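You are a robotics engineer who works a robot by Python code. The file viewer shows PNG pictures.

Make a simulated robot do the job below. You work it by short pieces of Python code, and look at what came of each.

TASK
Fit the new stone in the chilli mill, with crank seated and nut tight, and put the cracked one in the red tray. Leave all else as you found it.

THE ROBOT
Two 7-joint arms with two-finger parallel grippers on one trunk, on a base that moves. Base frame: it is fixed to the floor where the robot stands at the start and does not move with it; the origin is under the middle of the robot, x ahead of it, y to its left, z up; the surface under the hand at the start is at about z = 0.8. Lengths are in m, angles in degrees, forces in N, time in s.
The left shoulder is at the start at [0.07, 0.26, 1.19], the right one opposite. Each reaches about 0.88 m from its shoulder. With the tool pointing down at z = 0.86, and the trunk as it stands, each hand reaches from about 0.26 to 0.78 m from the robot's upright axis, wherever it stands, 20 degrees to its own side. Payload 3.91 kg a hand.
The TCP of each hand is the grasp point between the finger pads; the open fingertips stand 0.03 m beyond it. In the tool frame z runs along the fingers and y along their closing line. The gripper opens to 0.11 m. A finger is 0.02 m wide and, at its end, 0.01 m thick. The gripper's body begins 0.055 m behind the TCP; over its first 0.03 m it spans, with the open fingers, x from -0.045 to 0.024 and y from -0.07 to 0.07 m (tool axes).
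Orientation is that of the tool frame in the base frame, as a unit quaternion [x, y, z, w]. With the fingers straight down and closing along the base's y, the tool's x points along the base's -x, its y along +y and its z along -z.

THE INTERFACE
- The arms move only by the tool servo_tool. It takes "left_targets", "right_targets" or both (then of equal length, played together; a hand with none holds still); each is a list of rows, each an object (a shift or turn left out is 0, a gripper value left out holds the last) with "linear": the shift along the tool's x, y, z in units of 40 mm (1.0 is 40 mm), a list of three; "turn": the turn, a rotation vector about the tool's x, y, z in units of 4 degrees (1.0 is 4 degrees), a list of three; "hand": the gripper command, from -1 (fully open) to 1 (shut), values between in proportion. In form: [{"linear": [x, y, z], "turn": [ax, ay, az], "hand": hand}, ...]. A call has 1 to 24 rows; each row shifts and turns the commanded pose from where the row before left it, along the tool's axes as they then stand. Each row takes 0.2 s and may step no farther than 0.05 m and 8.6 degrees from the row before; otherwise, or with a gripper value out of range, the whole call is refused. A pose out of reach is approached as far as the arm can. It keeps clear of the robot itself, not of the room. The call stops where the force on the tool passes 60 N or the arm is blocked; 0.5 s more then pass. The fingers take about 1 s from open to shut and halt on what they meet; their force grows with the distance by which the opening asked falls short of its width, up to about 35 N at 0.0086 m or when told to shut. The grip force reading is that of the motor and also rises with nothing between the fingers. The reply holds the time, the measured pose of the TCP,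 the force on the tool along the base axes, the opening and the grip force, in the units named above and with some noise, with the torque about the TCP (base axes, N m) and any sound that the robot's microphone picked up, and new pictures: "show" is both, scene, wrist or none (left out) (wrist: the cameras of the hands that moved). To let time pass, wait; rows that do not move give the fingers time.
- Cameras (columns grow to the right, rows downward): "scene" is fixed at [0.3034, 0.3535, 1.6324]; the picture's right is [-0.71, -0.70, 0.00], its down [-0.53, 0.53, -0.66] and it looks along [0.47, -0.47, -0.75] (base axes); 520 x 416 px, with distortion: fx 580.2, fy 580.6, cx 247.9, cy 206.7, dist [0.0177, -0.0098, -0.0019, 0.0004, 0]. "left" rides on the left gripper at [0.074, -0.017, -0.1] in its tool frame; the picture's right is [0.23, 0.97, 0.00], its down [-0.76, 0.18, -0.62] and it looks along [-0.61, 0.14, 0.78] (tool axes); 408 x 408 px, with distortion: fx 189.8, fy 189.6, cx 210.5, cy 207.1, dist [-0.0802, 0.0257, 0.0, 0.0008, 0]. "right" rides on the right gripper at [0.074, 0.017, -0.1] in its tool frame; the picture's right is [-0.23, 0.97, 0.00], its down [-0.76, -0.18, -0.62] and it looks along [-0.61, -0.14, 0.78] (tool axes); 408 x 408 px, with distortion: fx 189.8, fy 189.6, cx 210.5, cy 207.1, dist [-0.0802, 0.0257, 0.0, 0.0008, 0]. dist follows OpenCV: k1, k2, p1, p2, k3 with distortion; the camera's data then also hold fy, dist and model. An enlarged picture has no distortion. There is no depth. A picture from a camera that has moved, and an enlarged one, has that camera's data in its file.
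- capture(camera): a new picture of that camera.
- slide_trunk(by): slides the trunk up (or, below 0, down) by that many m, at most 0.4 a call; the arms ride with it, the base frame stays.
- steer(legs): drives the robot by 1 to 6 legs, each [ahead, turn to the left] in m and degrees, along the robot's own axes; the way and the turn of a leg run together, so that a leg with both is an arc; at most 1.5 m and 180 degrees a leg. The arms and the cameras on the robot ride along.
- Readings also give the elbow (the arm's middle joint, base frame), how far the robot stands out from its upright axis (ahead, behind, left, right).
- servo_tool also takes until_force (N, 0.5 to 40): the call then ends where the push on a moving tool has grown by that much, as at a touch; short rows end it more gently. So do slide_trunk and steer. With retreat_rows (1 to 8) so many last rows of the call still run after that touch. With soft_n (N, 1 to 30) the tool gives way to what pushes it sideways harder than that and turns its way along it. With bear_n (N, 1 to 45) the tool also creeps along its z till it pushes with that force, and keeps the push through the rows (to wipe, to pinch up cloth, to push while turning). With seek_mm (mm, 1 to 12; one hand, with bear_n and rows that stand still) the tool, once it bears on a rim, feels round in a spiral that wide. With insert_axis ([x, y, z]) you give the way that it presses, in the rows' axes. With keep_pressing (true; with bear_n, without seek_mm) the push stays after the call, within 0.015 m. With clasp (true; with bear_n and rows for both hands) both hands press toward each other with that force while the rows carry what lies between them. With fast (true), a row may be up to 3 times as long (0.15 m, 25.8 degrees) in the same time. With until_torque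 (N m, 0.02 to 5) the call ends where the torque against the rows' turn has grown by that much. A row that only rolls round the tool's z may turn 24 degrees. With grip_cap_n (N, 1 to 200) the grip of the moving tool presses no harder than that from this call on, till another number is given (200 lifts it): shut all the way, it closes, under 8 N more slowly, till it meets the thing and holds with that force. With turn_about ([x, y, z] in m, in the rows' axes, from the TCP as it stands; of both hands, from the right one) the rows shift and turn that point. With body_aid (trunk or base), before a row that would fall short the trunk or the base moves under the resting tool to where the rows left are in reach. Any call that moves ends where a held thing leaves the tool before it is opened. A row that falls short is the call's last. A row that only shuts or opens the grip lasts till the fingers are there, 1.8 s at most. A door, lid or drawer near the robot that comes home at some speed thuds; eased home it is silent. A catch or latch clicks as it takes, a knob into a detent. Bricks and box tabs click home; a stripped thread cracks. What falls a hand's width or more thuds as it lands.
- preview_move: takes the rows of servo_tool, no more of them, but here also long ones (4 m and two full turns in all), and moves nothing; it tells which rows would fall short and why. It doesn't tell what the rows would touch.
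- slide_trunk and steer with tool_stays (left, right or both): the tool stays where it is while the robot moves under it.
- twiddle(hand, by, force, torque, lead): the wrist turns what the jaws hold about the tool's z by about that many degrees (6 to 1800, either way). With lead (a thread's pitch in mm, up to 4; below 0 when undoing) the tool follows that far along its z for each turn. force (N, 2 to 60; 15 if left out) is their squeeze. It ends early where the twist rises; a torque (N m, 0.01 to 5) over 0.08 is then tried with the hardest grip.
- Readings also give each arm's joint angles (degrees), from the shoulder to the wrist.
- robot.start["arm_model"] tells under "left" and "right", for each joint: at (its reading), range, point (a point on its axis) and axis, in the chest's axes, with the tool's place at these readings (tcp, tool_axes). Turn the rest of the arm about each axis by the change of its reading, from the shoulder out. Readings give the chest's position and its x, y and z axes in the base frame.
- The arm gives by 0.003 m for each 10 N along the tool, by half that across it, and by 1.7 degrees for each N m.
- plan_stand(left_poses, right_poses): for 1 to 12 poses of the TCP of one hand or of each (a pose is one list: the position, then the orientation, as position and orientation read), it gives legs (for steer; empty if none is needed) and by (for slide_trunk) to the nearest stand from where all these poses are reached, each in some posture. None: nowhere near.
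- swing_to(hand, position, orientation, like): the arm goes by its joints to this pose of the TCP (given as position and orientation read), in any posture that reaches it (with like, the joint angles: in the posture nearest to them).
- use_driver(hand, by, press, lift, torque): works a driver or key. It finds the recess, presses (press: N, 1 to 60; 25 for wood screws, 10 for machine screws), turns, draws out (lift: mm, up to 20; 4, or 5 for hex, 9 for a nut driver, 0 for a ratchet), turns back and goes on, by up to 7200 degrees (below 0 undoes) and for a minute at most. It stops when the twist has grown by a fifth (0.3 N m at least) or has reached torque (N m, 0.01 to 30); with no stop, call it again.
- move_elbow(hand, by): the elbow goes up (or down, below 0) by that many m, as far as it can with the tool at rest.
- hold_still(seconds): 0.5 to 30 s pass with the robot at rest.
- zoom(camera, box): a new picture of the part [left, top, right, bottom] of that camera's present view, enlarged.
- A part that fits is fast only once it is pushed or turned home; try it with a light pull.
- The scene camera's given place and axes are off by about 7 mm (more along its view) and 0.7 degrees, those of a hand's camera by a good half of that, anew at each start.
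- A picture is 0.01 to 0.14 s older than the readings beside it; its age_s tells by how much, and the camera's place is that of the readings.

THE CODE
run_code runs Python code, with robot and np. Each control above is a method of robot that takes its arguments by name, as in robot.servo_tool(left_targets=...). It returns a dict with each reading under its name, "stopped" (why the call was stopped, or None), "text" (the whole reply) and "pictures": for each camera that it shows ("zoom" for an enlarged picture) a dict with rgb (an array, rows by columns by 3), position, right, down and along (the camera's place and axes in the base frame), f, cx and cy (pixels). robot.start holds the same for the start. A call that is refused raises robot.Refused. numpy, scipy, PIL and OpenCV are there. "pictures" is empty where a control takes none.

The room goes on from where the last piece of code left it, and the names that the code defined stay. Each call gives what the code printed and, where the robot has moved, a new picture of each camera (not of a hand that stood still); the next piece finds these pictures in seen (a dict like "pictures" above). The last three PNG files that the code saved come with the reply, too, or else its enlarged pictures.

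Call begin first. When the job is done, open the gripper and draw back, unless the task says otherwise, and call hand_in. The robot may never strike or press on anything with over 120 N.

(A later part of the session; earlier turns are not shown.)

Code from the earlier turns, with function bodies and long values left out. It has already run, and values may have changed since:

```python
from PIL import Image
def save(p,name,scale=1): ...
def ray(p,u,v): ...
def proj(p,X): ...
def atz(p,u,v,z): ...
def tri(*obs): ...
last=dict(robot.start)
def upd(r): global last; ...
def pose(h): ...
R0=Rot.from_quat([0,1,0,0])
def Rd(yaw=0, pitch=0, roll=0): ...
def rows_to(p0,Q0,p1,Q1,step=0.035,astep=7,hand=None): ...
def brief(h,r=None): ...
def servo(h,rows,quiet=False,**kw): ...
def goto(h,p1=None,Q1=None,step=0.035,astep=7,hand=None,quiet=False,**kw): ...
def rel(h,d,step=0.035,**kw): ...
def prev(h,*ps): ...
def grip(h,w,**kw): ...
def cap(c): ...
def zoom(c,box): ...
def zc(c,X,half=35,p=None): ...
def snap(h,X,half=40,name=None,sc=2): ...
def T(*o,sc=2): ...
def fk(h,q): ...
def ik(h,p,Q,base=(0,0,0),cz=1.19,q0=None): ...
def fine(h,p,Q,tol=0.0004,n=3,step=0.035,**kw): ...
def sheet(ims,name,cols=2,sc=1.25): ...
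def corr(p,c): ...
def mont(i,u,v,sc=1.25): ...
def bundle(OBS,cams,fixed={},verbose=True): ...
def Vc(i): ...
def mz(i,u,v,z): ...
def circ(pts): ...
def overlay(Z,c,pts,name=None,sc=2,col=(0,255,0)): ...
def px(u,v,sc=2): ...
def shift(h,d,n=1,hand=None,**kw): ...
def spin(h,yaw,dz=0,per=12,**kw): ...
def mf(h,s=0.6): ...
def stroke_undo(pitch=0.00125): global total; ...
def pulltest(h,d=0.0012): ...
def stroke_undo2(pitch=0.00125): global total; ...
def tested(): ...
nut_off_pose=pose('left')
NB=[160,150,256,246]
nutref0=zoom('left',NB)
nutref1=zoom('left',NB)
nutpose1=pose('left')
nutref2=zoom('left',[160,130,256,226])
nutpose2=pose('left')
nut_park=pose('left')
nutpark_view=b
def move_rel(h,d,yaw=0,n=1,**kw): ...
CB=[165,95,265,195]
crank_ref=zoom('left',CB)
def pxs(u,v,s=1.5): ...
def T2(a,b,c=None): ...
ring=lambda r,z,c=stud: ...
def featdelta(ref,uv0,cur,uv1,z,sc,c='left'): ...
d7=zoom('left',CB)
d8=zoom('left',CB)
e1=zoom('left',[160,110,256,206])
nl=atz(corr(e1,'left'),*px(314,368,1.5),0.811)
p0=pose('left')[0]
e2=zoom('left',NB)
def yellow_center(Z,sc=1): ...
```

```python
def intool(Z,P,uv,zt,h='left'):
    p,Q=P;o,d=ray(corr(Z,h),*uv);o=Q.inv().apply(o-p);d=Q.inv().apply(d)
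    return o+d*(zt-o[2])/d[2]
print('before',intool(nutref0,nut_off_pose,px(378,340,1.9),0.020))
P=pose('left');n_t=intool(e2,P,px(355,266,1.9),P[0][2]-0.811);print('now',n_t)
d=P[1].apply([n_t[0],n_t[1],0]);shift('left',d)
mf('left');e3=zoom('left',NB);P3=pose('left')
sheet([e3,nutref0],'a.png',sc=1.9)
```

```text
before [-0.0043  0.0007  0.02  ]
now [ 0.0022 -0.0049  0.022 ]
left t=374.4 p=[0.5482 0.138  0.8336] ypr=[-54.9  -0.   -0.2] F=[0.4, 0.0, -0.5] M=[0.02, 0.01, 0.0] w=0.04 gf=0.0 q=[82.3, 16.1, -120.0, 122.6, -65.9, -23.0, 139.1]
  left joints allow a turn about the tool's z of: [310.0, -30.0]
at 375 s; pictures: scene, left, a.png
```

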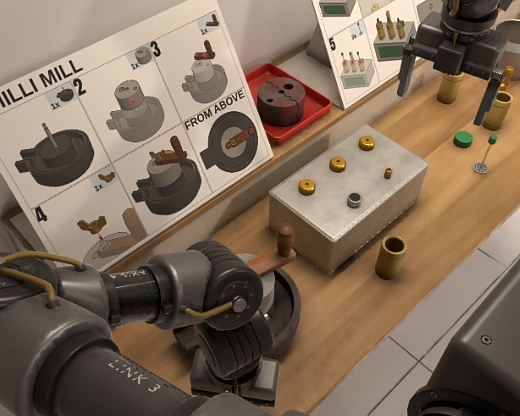

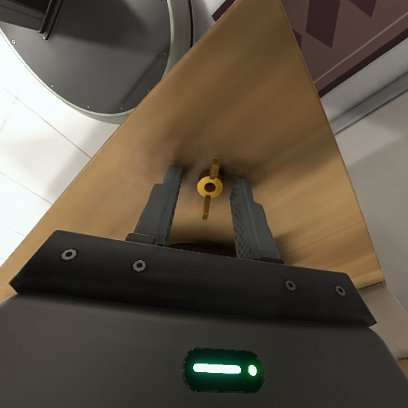

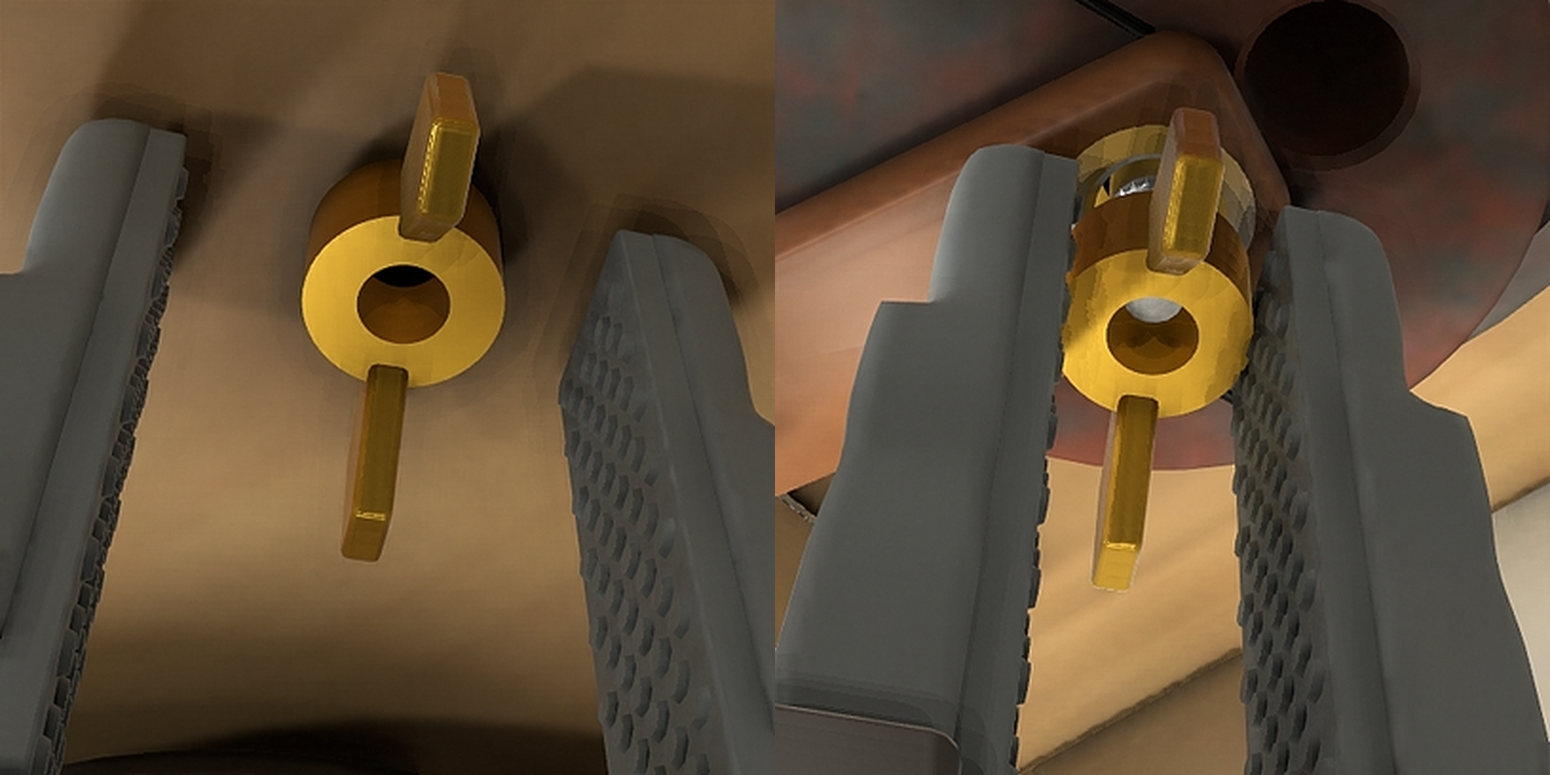

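```python
p,Q=P3
tp=lambda x:p+Q.apply(x)
pts=[tp([sx*0.01,sy*0.02,0.03]) for sx in(1,-1) for sy in(1,-1)]
im=overlay(e3,'left',pts,sc=2)
q=corr(e3,'left')
for zt_,col in((p[2]-0.801,(0,0,255)),):
    pass
# boss: fit the top circle for several depths
top=[(302,300),(505,300),(425,385),(340,228),(470,235),(330,362)]
for zt_ in (0.016,0.018,0.020,0.022,0.024):
    P_=[intool(e3,P3,px(*uv,1.9),zt_) for uv in top];c,r_,e=circ(P_);print(zt_,c*1000,r_*1000)
print('bottom near edge',[ (zt_,intool(e3,P3,px(395,159,1.9),zt_)*1000) for zt_ in (0.031,0.033)])
print('tips',intool(e3,P3,px(187,138,1.9),0.03)*1000,intool(e3,P3,px(617,232,1.9),0.03)*1000,intool(e3,P3,px(558,385,1.9),0.03)*1000)
Image.fromarray(im).save('a.png')
```

```text
0.016 [2.4392 1.586 ] 9.264627768714112
0.018 [1.2006 1.8795] 9.424491917584529
0.02 [-0.038  2.173] 9.584356066454944
0.022 [-1.2766  2.4666] 9.744220215325356
0.024 [-2.5152  2.7601] 9.904084364195764
bottom near edge [(0.031, array([ 8.7471, -0.6743, 31.    ])), (0.033, array([ 7.7468, -0.4489, 33.    ]))]
tips [  6.7917 -20.23    30.    ] [ 6.6755 22.1441 30.    ] [-12.2775  21.9497  30.    ]
at 375 s; pictures: a.png
```

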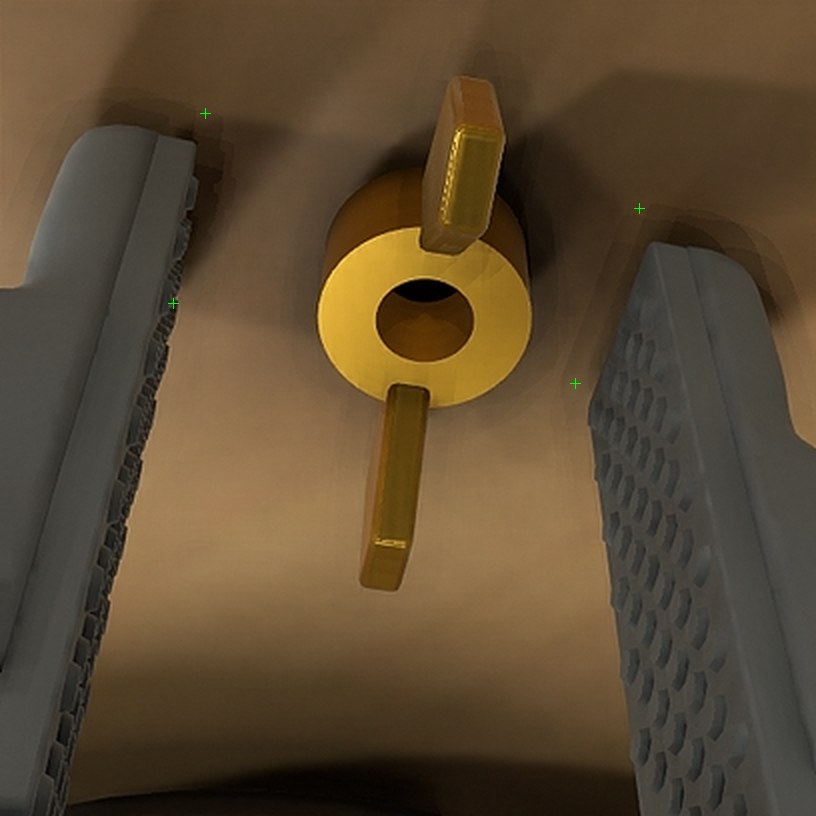

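```python
p,Q=pose('left')
shift('left',Q.apply([0.0016,0.0017,0.001]));mf('left')
e4=zoom('left',NB);P4=pose('left')
sheet([e4,nutref0],'a.png',sc=1.9)
```

```text
left t=375.5 p=[0.5481 0.1407 0.8322] ypr=[-55.   -0.   -0.2] F=[0.8, -0.2, -0.2] M=[-0.02, 0.01, 0.02] w=0.04 gf=0.0 q=[82.2, 16.5, -120.1, 122.5, -65.8, -23.0, 138.5]
  left joints allow a turn about the tool's z of: [310.0, -30.0]
at 376 s; pictures: scene, a.png
```

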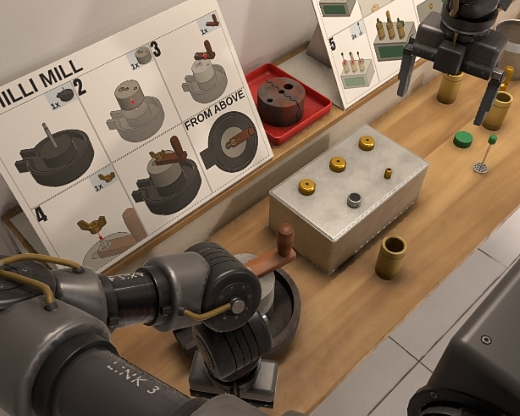

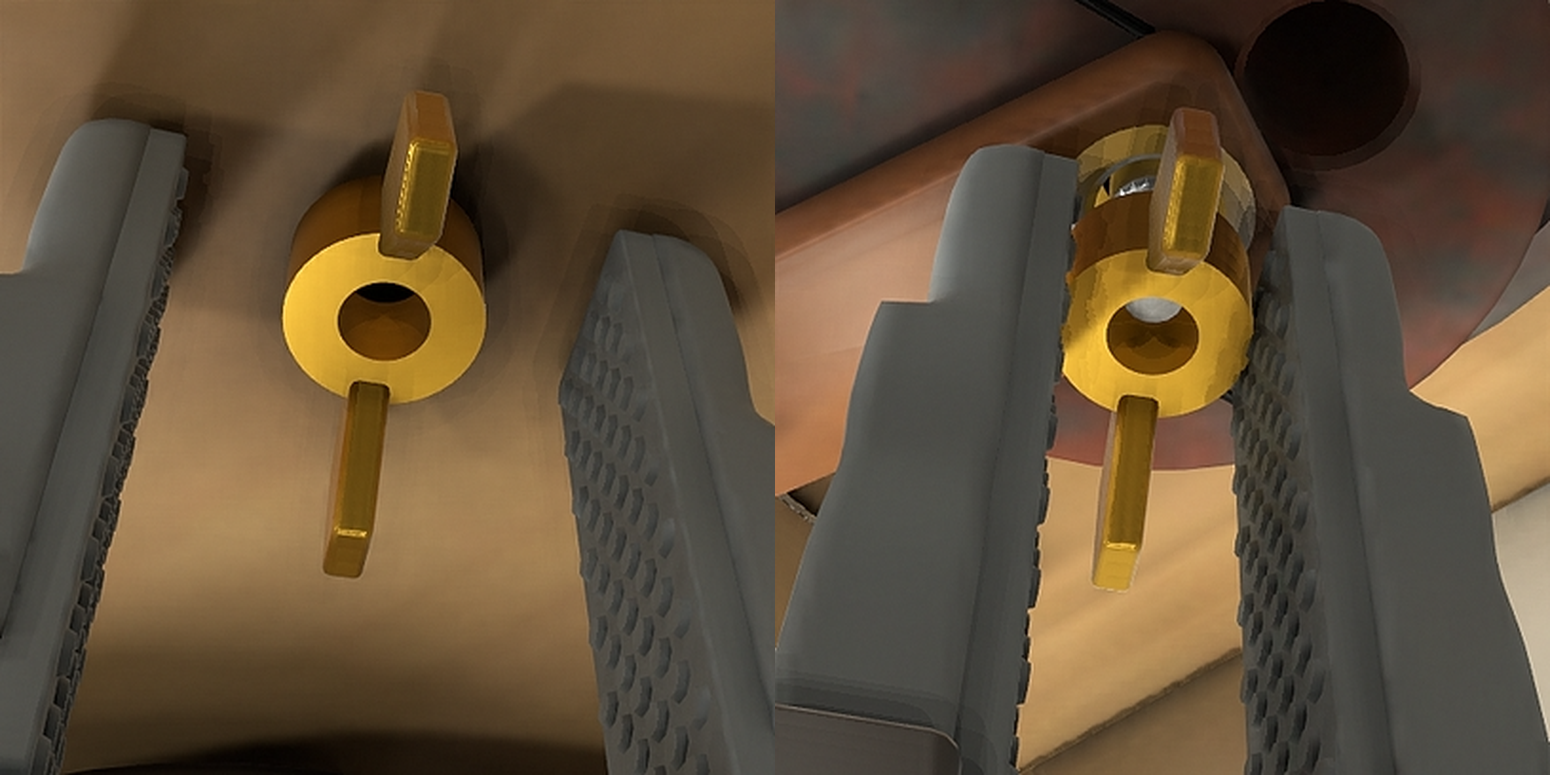

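```python
grip('left',0,grip_cap_n=25);print(mf('left'))
shift('left',[0,0,0.03],n=4,quiet=True)
goto('left',[0.55,0.14,1.04],Rd(-55),quiet=True)
goto('left',[0.6445,0.0235,1.04],Rd(-55),quiet=True)
fine('left',[0.6445,0.0235,1.009],Rd(-55),step=0.01,tol=0.0008)
mf('left');NB2=[160,130,256,226];g1=zoom('left',NB2);G1=pose('left')
sheet([g1,nutref2],'a.png',sc=1.9)
```

```text
left t=377.7 p=[0.5491 0.1392 0.8333] ypr=[-55.   -0.2  -0.2] F=[-0.2, 0.2, 1.2] M=[0.0, 0.02, 0.0] w=0.0182 gf=20.9 q=[82.2, 16.5, -120.1, 122.6, -65.8, -23.0, 138.6]
  left joints allow a turn about the tool's z of: [310.0, -30.0]
[-0.3  -0.07  0.5 ]
left t=385.0 p=[0.6444 0.0242 1.0087] ypr=[-55.    0.1   0.1] F=[-0.3, 0.7, -0.1] M=[0.02, 0.02, -0.01] w=0.0182 gf=21.3 q=[105.9, 3.4, -108.8, 107.5, -68.3, 9.8, 138.8]
  left joints allow a turn about the tool's z of: [320.0, -30.0]
at 386 s; pictures: scene, left, a.png
```

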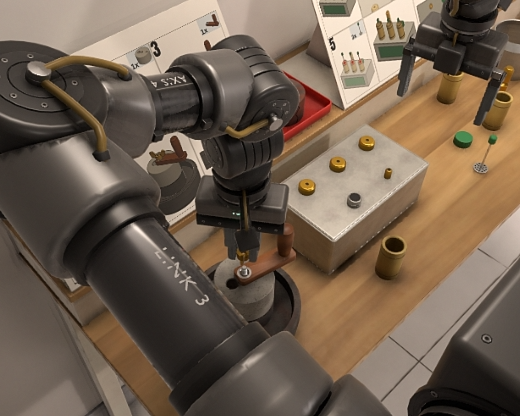

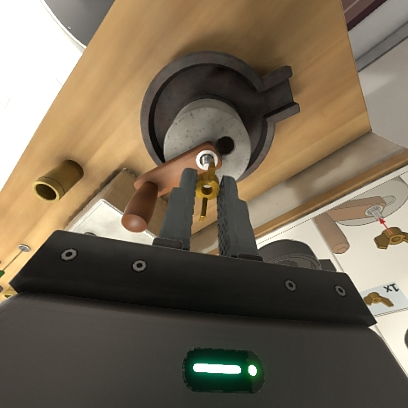

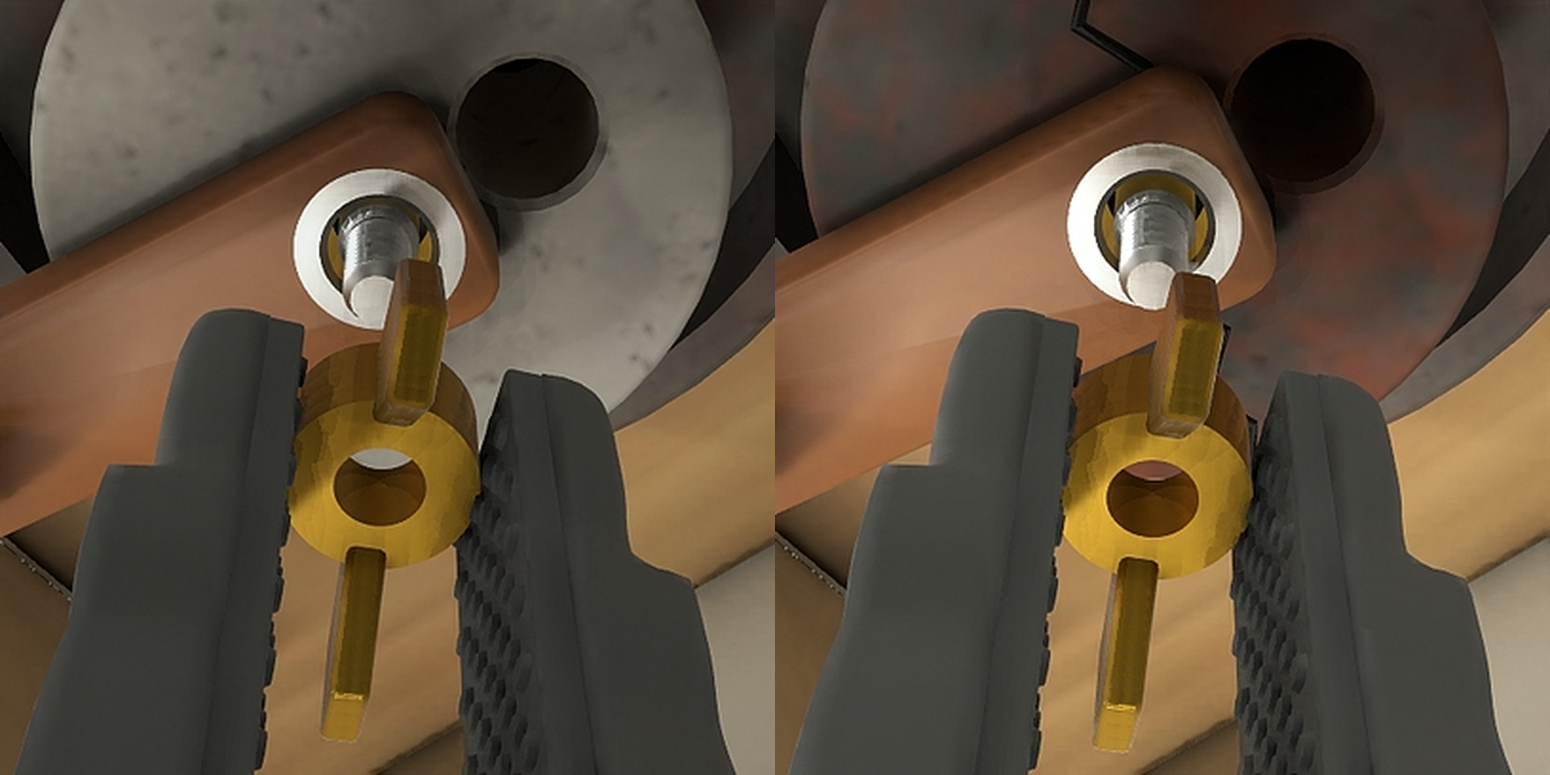

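```python
n_t=intool(g1,G1,px(380,487,1.9),0.021);s_t=intool(g1,G1,px(374,302,1.9),G1[0][2]-0.950);print(n_t,s_t)
print('ref',intool(nutref2,nutpose2,px(378,498,1.9),0.020),intool(nutref2,nutpose2,px(373,286,1.9),nutpose2[0][2]-0.950),nutpose2[0],nut_off_pose[0])
d=G1[1].apply([*(s_t-n_t)[:2],0]);tg=G1[0]+d;print(tg)
fine('left',[tg[0],tg[1],0.988],Rd(-55),step=0.006,tol=0.0006,until_force=3)
mf('left');g2=zoom('left',NB);G2=pose('left')
sheet([g2,nutref1],'a.png',sc=1.9);print(nutpose1[0])
```

```text
[-0.0032  0.0008  0.021 ] [-0.0029 -0.0006  0.0588]
ref [-0.006   0.0012  0.02  ] [-0.0033 -0.0007  0.059 ] [0.645  0.0233 1.009 ] [0.6437 0.0244 0.9763]
[0.6431 0.0236 1.0088]
left t=388.5 p=[0.6431 0.0237 0.9899] ypr=[-55.    0.1  -0.1] F=[0.2, 0.2, 0.3] M=[0.03, 0.02, 0.01] w=0.0182 gf=21.2 q=[103.5, 3.0, -109.9, 107.0, -67.9, 7.4, 138.7]
  left joints allow a turn about the tool's z of: [320.0, -30.0]
[0.6452 0.0217 0.9884]
at 389 s; pictures: scene, left, a.png
```

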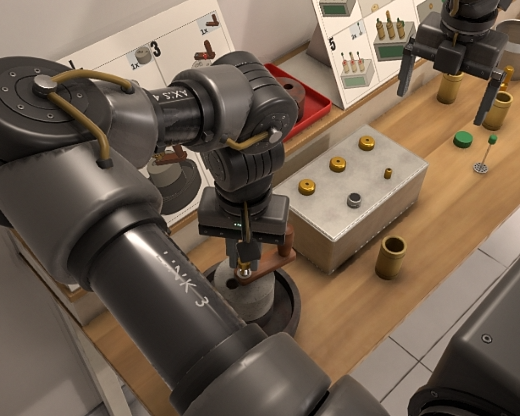

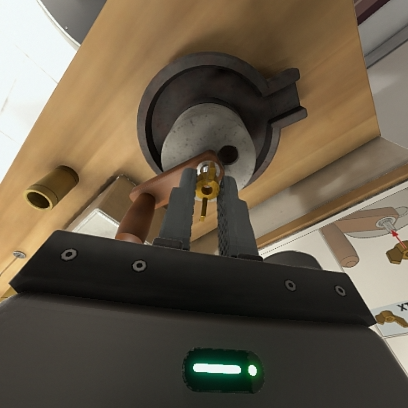

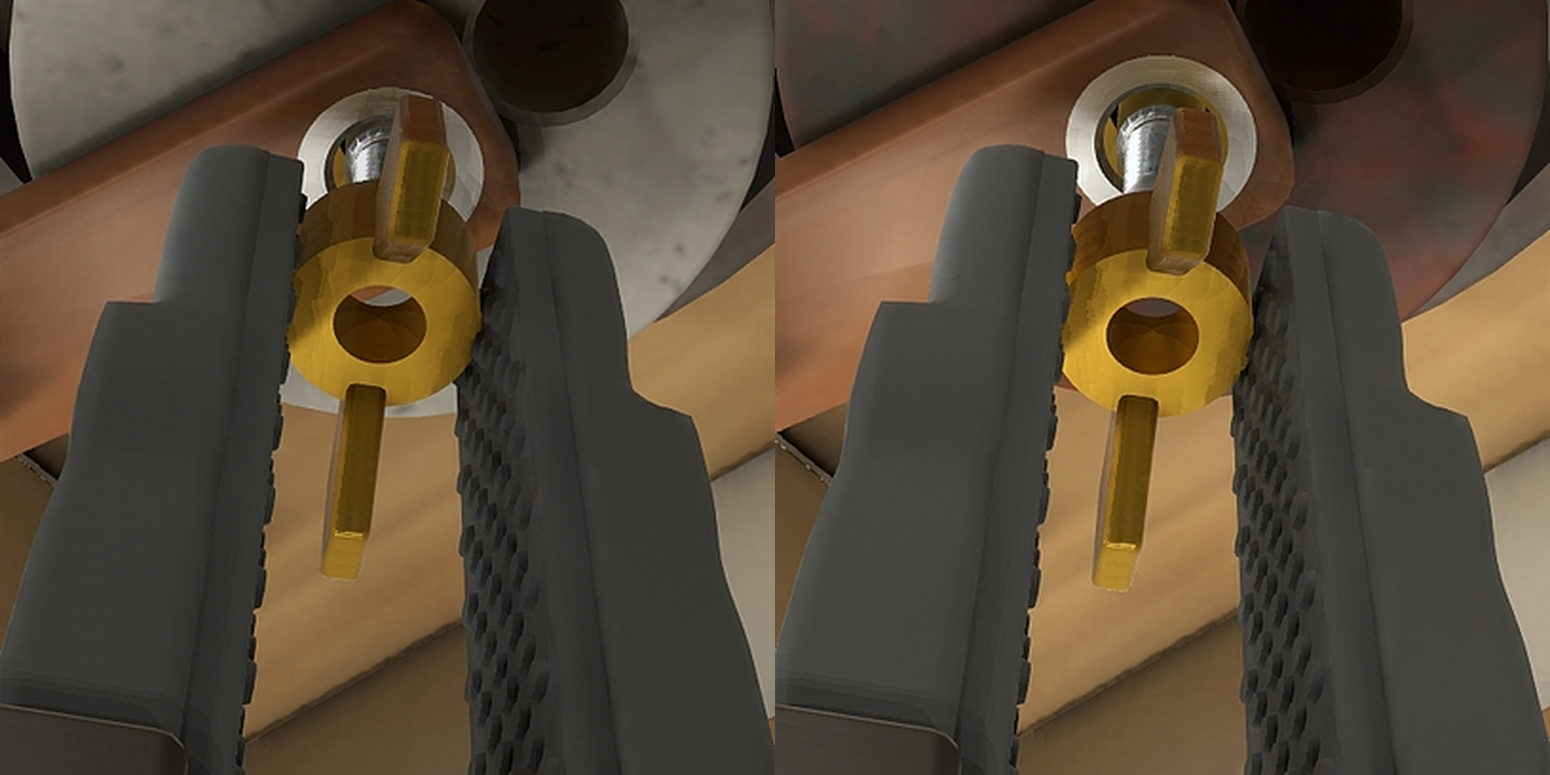

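```python
def mount(Z,P):
    p,Q=P;q=dict(Z)
    q['position']=Q.inv().apply(np.array(Z['position'])-p)
    for k in('right','down','along'): q[k]=Q.inv().apply(Z[k])
    return q
for Z,P in ((g2,G2),(g1,G1),(nutref0,nut_off_pose),(nutref1,nutpose1),(nutref2,nutpose2)): print(mount(Z,P)['position'],mount(Z,P)['along'])
MT=mount(g2,G2)
def it(Z,uv,zt):
    q=dict(Z);q.update({k:MT[k] for k in('position','right','down','along')});return atz(corr(q,'left'),*uv,zt)*1000
print('ref nut',it(nutref0,px(378,340,1.9),0.020),'shoulder',it(nutref0,px(378,175,1.9),0.9763-0.937))
print('ref1 shoulder',it(nutref1,px(380,104,1.9),0.9884-0.937))
print('now nut',it(g2,px(380,328,1.9),0.021),'shoulder',it(g2,px(383,116,1.9),0.9899-0.937))
```

```text
[ 0.0746 -0.0174 -0.0992] [-0.6054  0.1432  0.7829]
[ 0.0735 -0.0167 -0.0999] [-0.6071  0.1421  0.7818]
[ 0.074  -0.0171 -0.1011] [-0.6057  0.1419  0.7829]
[ 0.0739 -0.0168 -0.1008] [-0.6088  0.1427  0.7805]
[ 0.0714 -0.0161 -0.0998] [-0.6082  0.1408  0.7812]
ref nut [-2.3705  0.2583 20.    ] shoulder [ 4.5567 -1.6172 39.3   ]
ref1 shoulder [ 6.5958 -2.0484 51.4   ]
now nut [-1.6538  0.2736 21.    ] shoulder [ 4.6202 -1.2836 52.9   ]
at 389 s; pictures: none, as the robot has not moved
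```

```python
p,Q=pose('left');shift('left',Q.apply([-0.0005,0.0002,0]),quiet=True)
tgt=pose('left')[0].copy();tgt[:2]=(G2[0]+Q.apply([-0.0006,0.0003,0]))[:2];print(tgt)
ims=[]
for i in range(7):
    p=pose('left')[0];d=np.clip((tgt-p)*0.6,-0.001,0.001);d[2]=-0.003
    r=shift('left',d,n=3,until_force=4,quiet=True);f=mf('left',0.5);p=pose('left')[0];print(f,p)
    if r['stopped'] or f[2]>2: break
g3=zoom('left',NB);sheet([g3,nutref0],'a.png',sc=1.9)
```

```text
[0.6438 0.0234 0.99  ]
[0.02 0.41 0.  ] [0.642  0.0239 0.9858]
[-0.12 -0.18 -0.2 ] [0.6449 0.0242 0.9822]
[0.07 1.24 2.27] [0.6422 0.0227 0.9803]
at 394 s; pictures: scene, left, a.png
```

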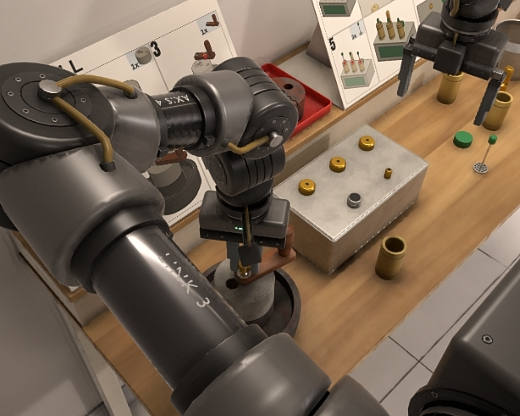

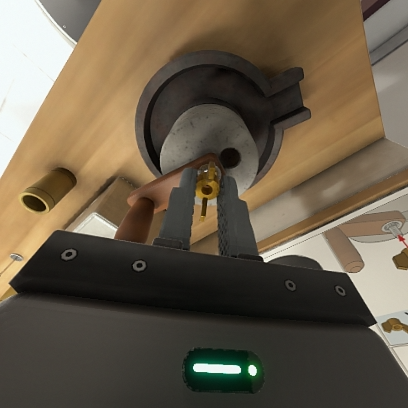

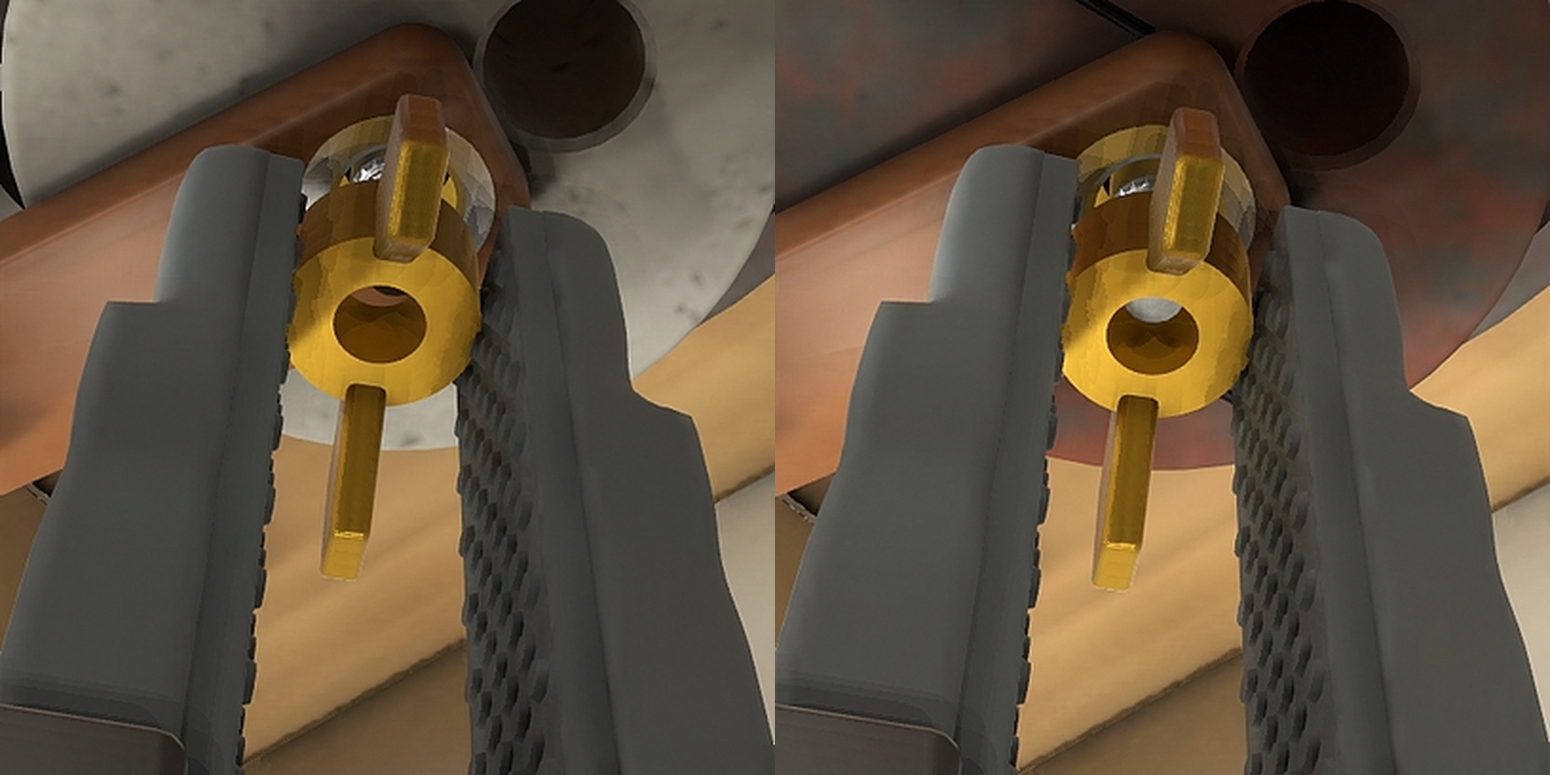

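```python
shift('left',[0.0009,0.0009,0.0003],quiet=True);print(mf('left',0.5),pose('left')[0])
for i in range(5):
    r=shift('left',[0,0,-0.002],n=2,until_force=5,quiet=True);f=mf('left',0.5);p=pose('left')[0];print(f,p)
    if r['stopped'] or f[2]>2.5: break
    lat=np.array([f[0],f[1],0])
    if np.linalg.norm(lat)>1.2: shift('left',np.clip(lat*0.0002,-0.001,0.001),quiet=True)
g3=zoom('left',NB);sheet([g3,nutref0],'a.png',sc=1.9)
```

```text
[ 0.19  0.21 -0.07] [0.6434 0.0237 0.9804]
[-0.33  0.16 -0.02] [0.6443 0.0237 0.9779]
[ 0.06 -0.27 -0.23] [0.6441 0.0223 0.976 ]
left t=398.6 p=[0.6442 0.0218 0.973 ] ypr=[-55.    0.2  -0. ] F=[-0.2, -0.4, 0.3] M=[-0.04, 0.06, 0.01] w=0.0182 gf=20.4 q=[101.7, 2.7, -110.8, 106.1, -67.4, 5.7, 137.9]
  STOP: stopped in row 2 (left hand): the force on the tool changed by as much as was asked; the commanded pose now lies on the row's line, as far along as the tool got
  left joints allow a turn about the tool's z of: [320.0, -30.0] | stopped in row 2 (left hand): the force on the tool changed by as much as was asked; the commanded pose now lies on the row's line, as far along as the tool got
[ 0.72 -0.47 -0.38] [0.6441 0.0218 0.973 ]
at 399 s; pictures: scene, left, a.png
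```

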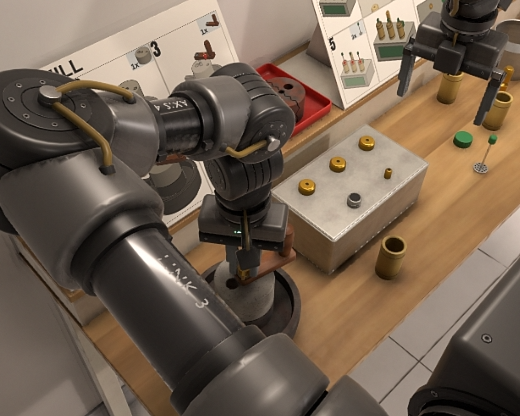

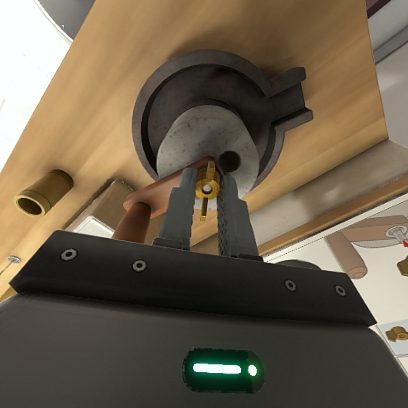

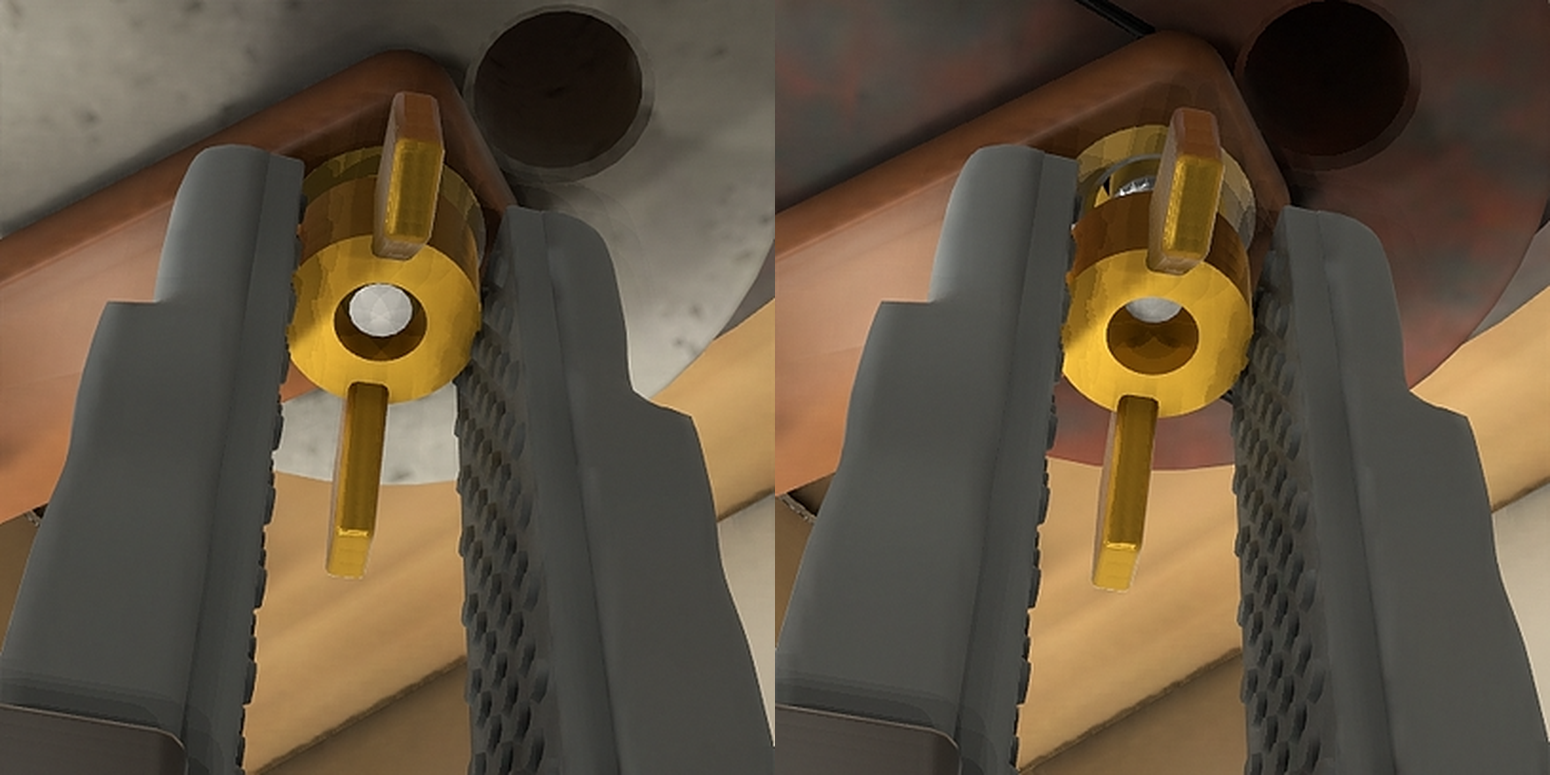

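```python
r=spin('left',-180,per=10,bear_n=4,until_torque=0.25);print(mf('left',0.5))
if not r['stopped']:
    r=spin('left',-90,per=10,bear_n=4,until_torque=0.25);print(mf('left',0.5))
g4=zoom('left',NB)
zb=pose('left')[0][2]
shift('left',[0,0,0.003],n=2,quiet=True);print('pull',mf('left',0.5),pose('left')[0][2]-zb)
sheet([g4,zoom('left',NB)],'a.png',sc=1.9)
```

```text
left t=403.1 p=[0.6443 0.0225 0.9714] ypr=[125.2  -0.1  -0.1] F=[1.8, -3.0, 2.6] M=[-0.09, -0.02, 0.01] w=0.0169 gf=20.7 q=[110.2, -1.8, -123.7, 107.1, -51.9, 9.8, -38.0]
  left joints allow a turn about the tool's z of: [140.0, -210.0]
[ 2.15 -2.7   2.72]
left t=405.9 p=[0.6425 0.0222 0.9715] ypr=[35.   0.1  0.2] F=[0.0, -1.7, 2.7] M=[-0.11, 0.01, 0.04] w=0.0169 gf=20.1 q=[115.0, -5.6, -131.3, 107.8, -42.2, 12.1, -125.2]
  left joints allow a turn about the tool's z of: [50.0, -300.0]
[ 0.07 -1.93  3.17]
pull [ 0.37 -3.17 -5.13] 9.999999999998899e-05
at 408 s; pictures: scene, left, a.png
```

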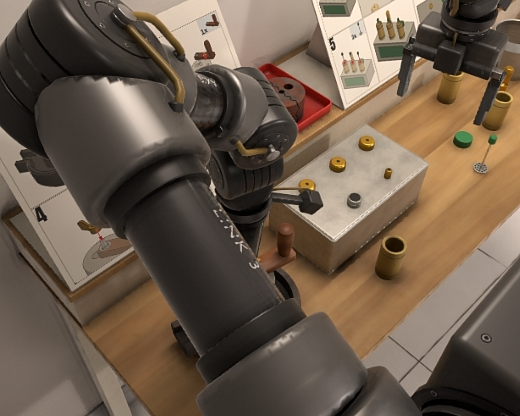

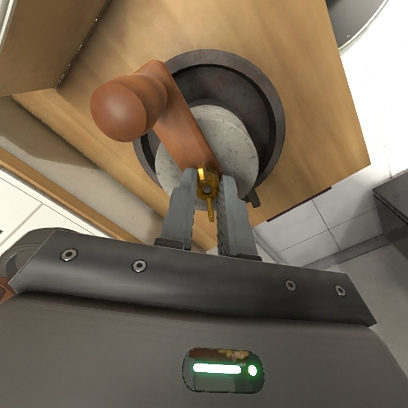

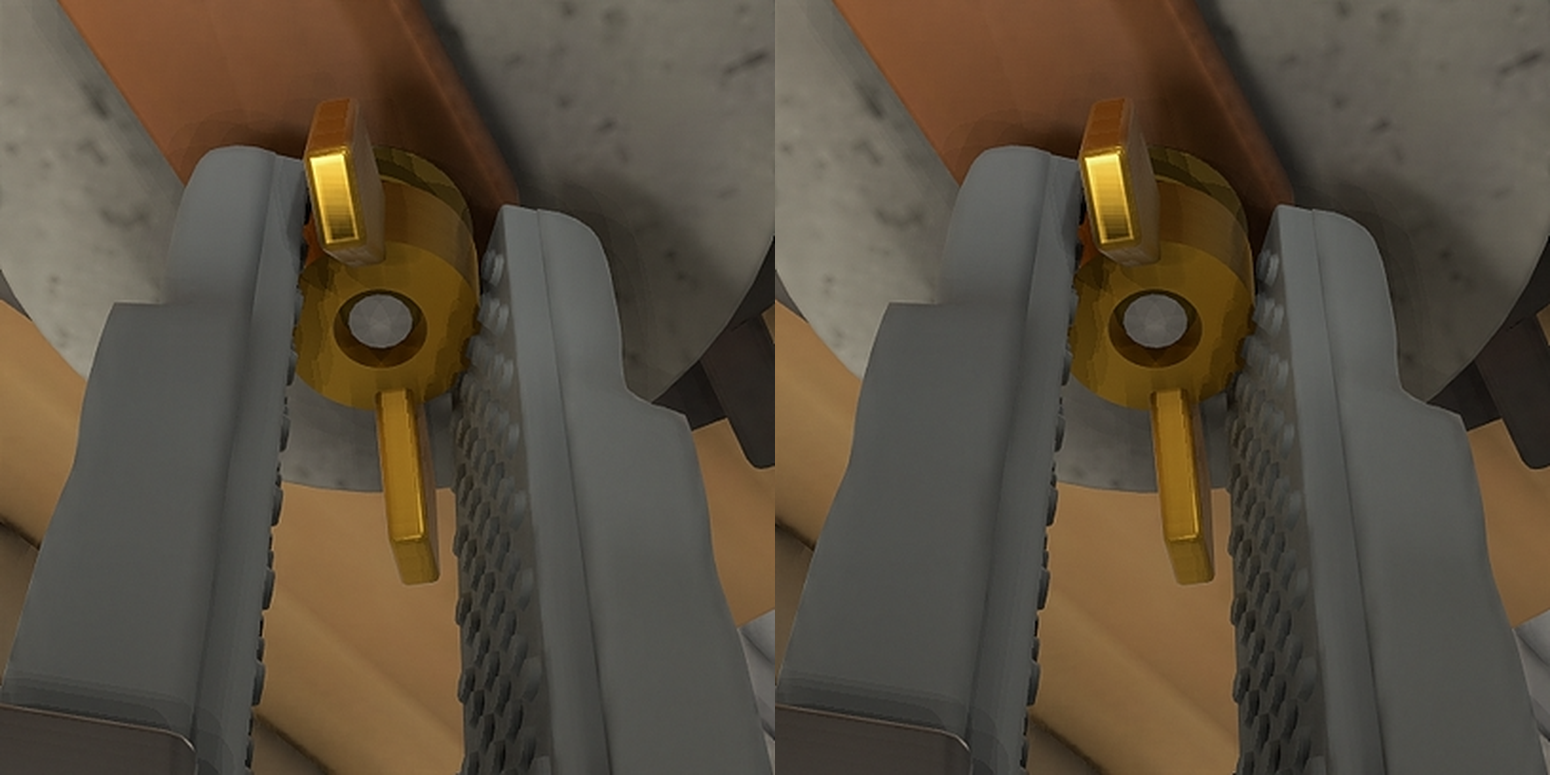

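```python
shift('left',[0,-0.0004,-0.0018],quiet=True);print(mf('left',0.5))
a_=it(g4,px(332,185,1.9),0.009);b_=it(g4,px(413,560,1.9),0.009);print(a_,b_)
p,Q=pose('left');wd=Q.apply([*(a_-b_)[:2],0]);wang=np.degrees(np.arctan2(wd[1],wd[0]));print('wing dir',wang)
def yawof(h):
    e=(pose(h)[1]*R0.inv()).as_euler('ZYX',degrees=True)[0]
    return e-360 if e>-10 else e
yaw_now=yawof('left')
cands=[wang-90+180*k for k in range(-4,3)];y0=max(c for c in cands if c<-40);print(yaw_now,y0)
grip('left',0.058,quiet=True)
shift('left',[0,0,0.007],quiet=True)
spin('left',y0-yaw_now,per=20)
mf('left',0.5);g5=zoom('left',[150,140,266,256]);save(g5,'a.png',2)
```

```text
[ 0.42 -3.12 -1.79]
[18.4027 -8.0664  9.    ] [-19.0872   7.688    9.    ]
wing dir -122.2933747799095
-325.0869165211362 -212.2933747799095
left t=411.6 p=[0.6439 0.0236 0.979 ] ypr=[148.2   0.3  -0.2] F=[0.2, -0.1, 0.3] M=[-0.02, 0.01, 0.03] w=0.0582 gf=0.1 q=[106.2, 0.8, -116.5, 106.6, -60.9, 8.5, -17.1]
  left joints allow a turn about the tool's z of: [160.0, -190.0]
at 412 s; pictures: scene, left, a.png
```

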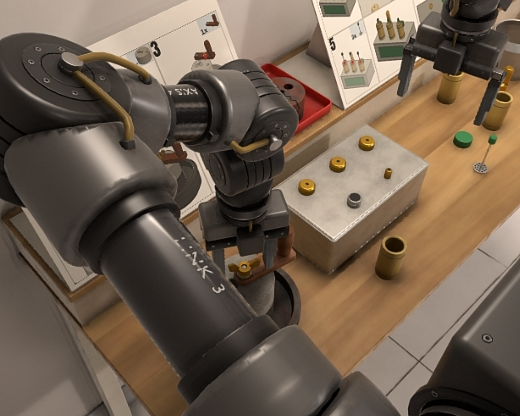

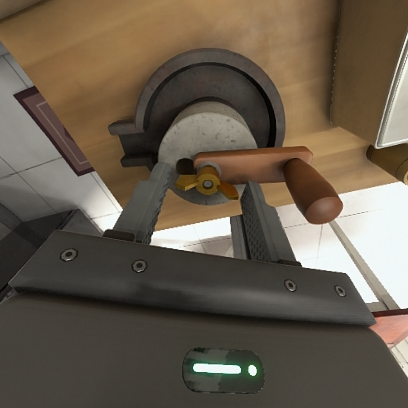

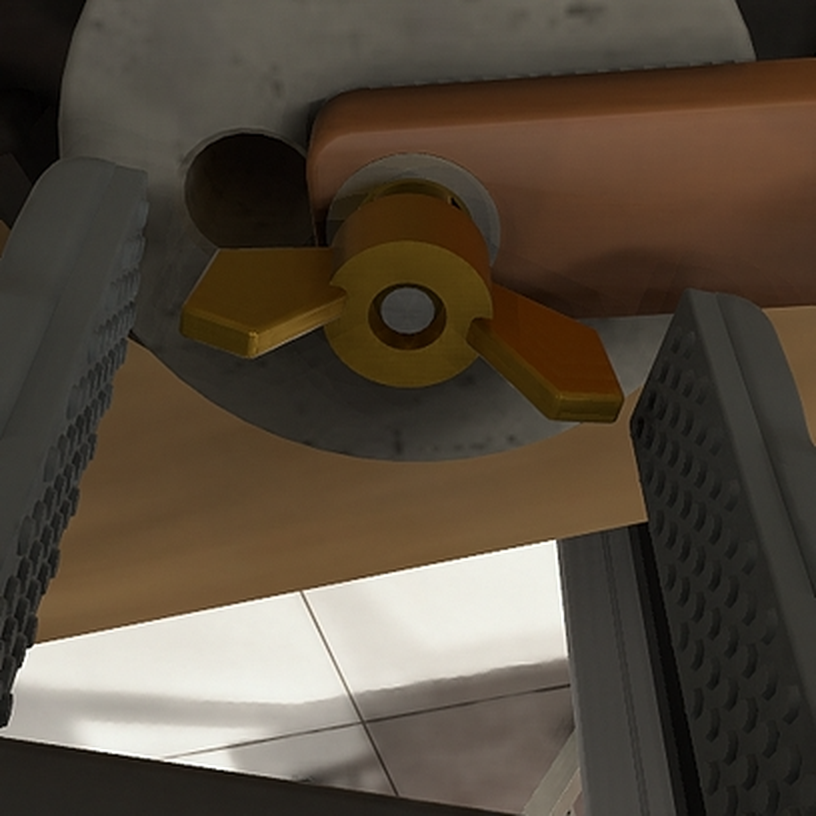

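```python
on=248;ctr=np.array([0.6440,0.0230])
def tight_stroke(ang,lim=0.2):
    global on
    grip('left',0,grip_cap_n=25,quiet=True)
    f0=mf('left',0.5);w=last['left_grip_width'];ya=yawof('left')
    r=spin('left',-ang,dz=-0.00125*ang/360,per=10,until_torque=lim,quiet=True)
    turned=ya-yawof('left');on+=turned
    f1=mf('left',0.5)
    print(round(on),'w',w,last['left_grip_width'],'f0',f0,'f1',f1,'M',last['left_moment'],'p',pose('left')[0],'yaw',round(yawof('left'),1))
    return r
def regrip_back():
    grip('left',0.058,quiet=True)
    spin('left',180,per=20,quiet=True)
    p=pose('left')[0];tz=0.979-(on-248)/360*0.00125
    d=np.r_[ctr-p[:2],tz-p[2]]
    if np.abs(d).max()>0.001: shift('left',d*0.7,quiet=True)
r=tight_stroke(30)
for i in range(5):
    if r['stopped']: break
    regrip_back();r=tight_stroke(180)
save(zoom('left',[150,140,266,256]),'a.png',2)
```

```text
278 w 0.0468 0.0468 f0 [-0.26 -0.07  0.42] f1 [-2.68 -1.13 -0.05] M [-0.01, -0.03, -0.09] p [0.6448 0.0235 0.9776] yaw -242.1
458 w 0.0468 0.0468 f0 [1.34 1.8  0.99] f1 [ 6.74 -3.16 -0.1 ] M [-0.1, -0.1, 0.03] p [0.6436 0.0219 0.9764] yaw -241.6
638 w 0.0466 0.0466 f0 [ 1.77 -1.33  0.9 ] f1 [ 2.46 -4.08  0.17] M [-0.08, -0.09, 0.04] p [0.644  0.0224 0.9772] yaw -242.4
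818 w 0.0471 0.0471 f0 [ 0.05 -2.66  0.24] f1 [ 0.3  -5.83 -0.14] M [-0.06, -0.09, 0.01] p [0.6436 0.0219 0.9766] yaw -242.3
998 w 0.0469 0.0469 f0 [ 1.88 -1.62  0.86] f1 [ 2.89 -3.42 -0.09] M [-0.06, -0.03, 0.02] p [0.6447 0.0231 0.9761] yaw -242.3
1178 w 0.0467 0.0467 f0 [1.7  2.4  0.73] f1 [-2.01  0.07 -5.12] M [-0.01, 0.04, -0.06] p [0.6448 0.0238 0.9758] yaw -242.0
at 467 s; pictures: scene, left, a.png
```

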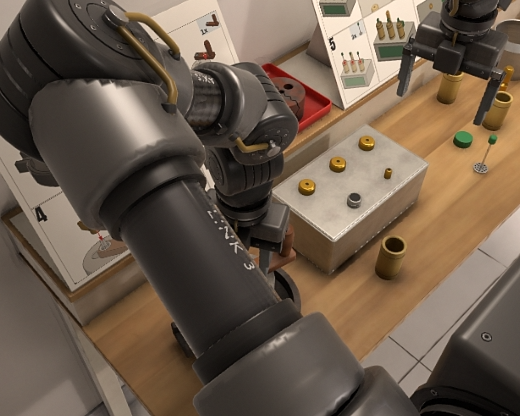

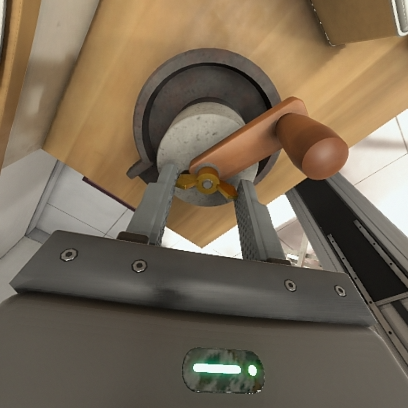

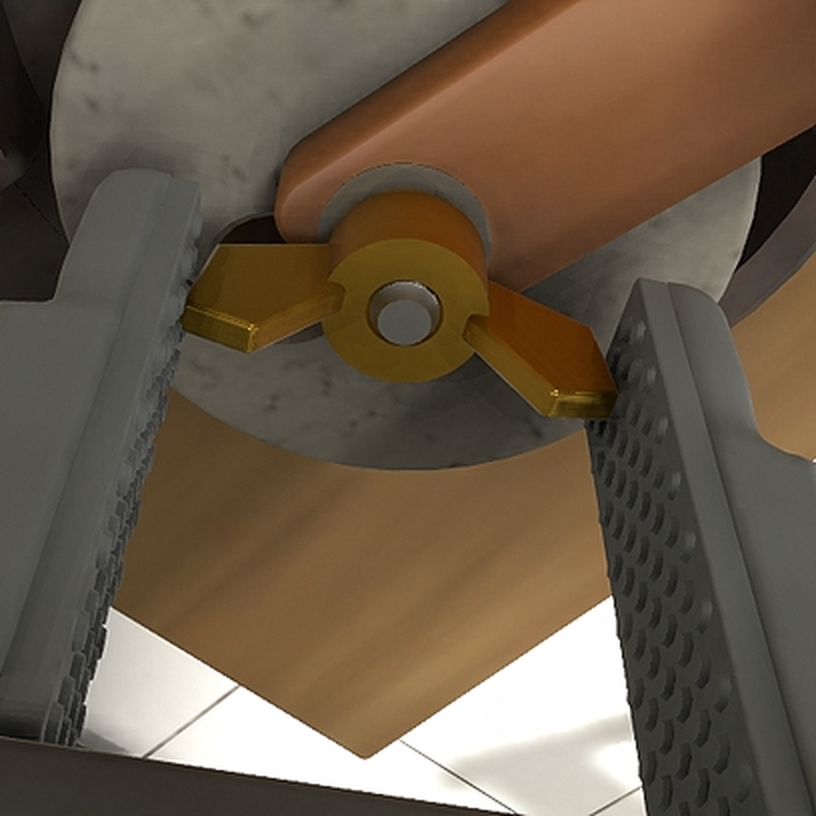

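```python
def tight_stroke2(ang,lim=0.18):
    global on
    grip('left',0,grip_cap_n=32,quiet=True)
    f0=mf('left',0.5);ya=yawof('left')
    r=spin('left',-ang,dz=-0.00125*ang/360,per=4,until_torque=lim,quiet=True)
    on+=ya-yawof('left');f1=mf('left',0.5)
    print(round(on),'w',last['left_grip_width'],'f0',f0,'f1',f1,'M',last['left_moment'],'p',pose('left')[0],'yaw',round(yawof('left'),1))
    return r
for i in range(3):
    regrip_back();r=tight_stroke2(180)
    if r['stopped'] or last['left_moment'][2]>0.2: break
save(zoom('left',[150,140,266,256]),'a.png',2)
```

```text
1358 w 0.0466 f0 [0.17 0.86 0.51] f1 [1.62 1.98 0.48] M [0.06, -0.05, -0.03] p [0.6446 0.0227 0.9755] yaw -242.1
left t=492.1 p=[0.6455 0.0227 0.9758] ypr=[-124.7   -0.2   -0. ] F=[2.8, 0.0, 1.3] M=[0.0, 0.0, -0.17] w=0.0466 gf=35.0 q=[104.0, 1.4, -114.7, 106.1, -63.2, 6.9, 69.0]
  STOP: stopped in row 17 (left hand): the torque grew by the amount asked; the commanded pose is now the measured one
  left joints allow a turn about the tool's z of: [250.0, -100.0] | stopped in row 17 (left hand): the torque grew by the amount asked; the commanded pose is now the measured one
1421 w 0.0466 f0 [-0.71  0.17  0.79] f1 [ 2.52 -0.91  0.92] M [0.04, 0.03, -0.2] p [0.6455 0.0227 0.9758] yaw -124.7
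at 493 s; pictures: scene, left, a.png
```

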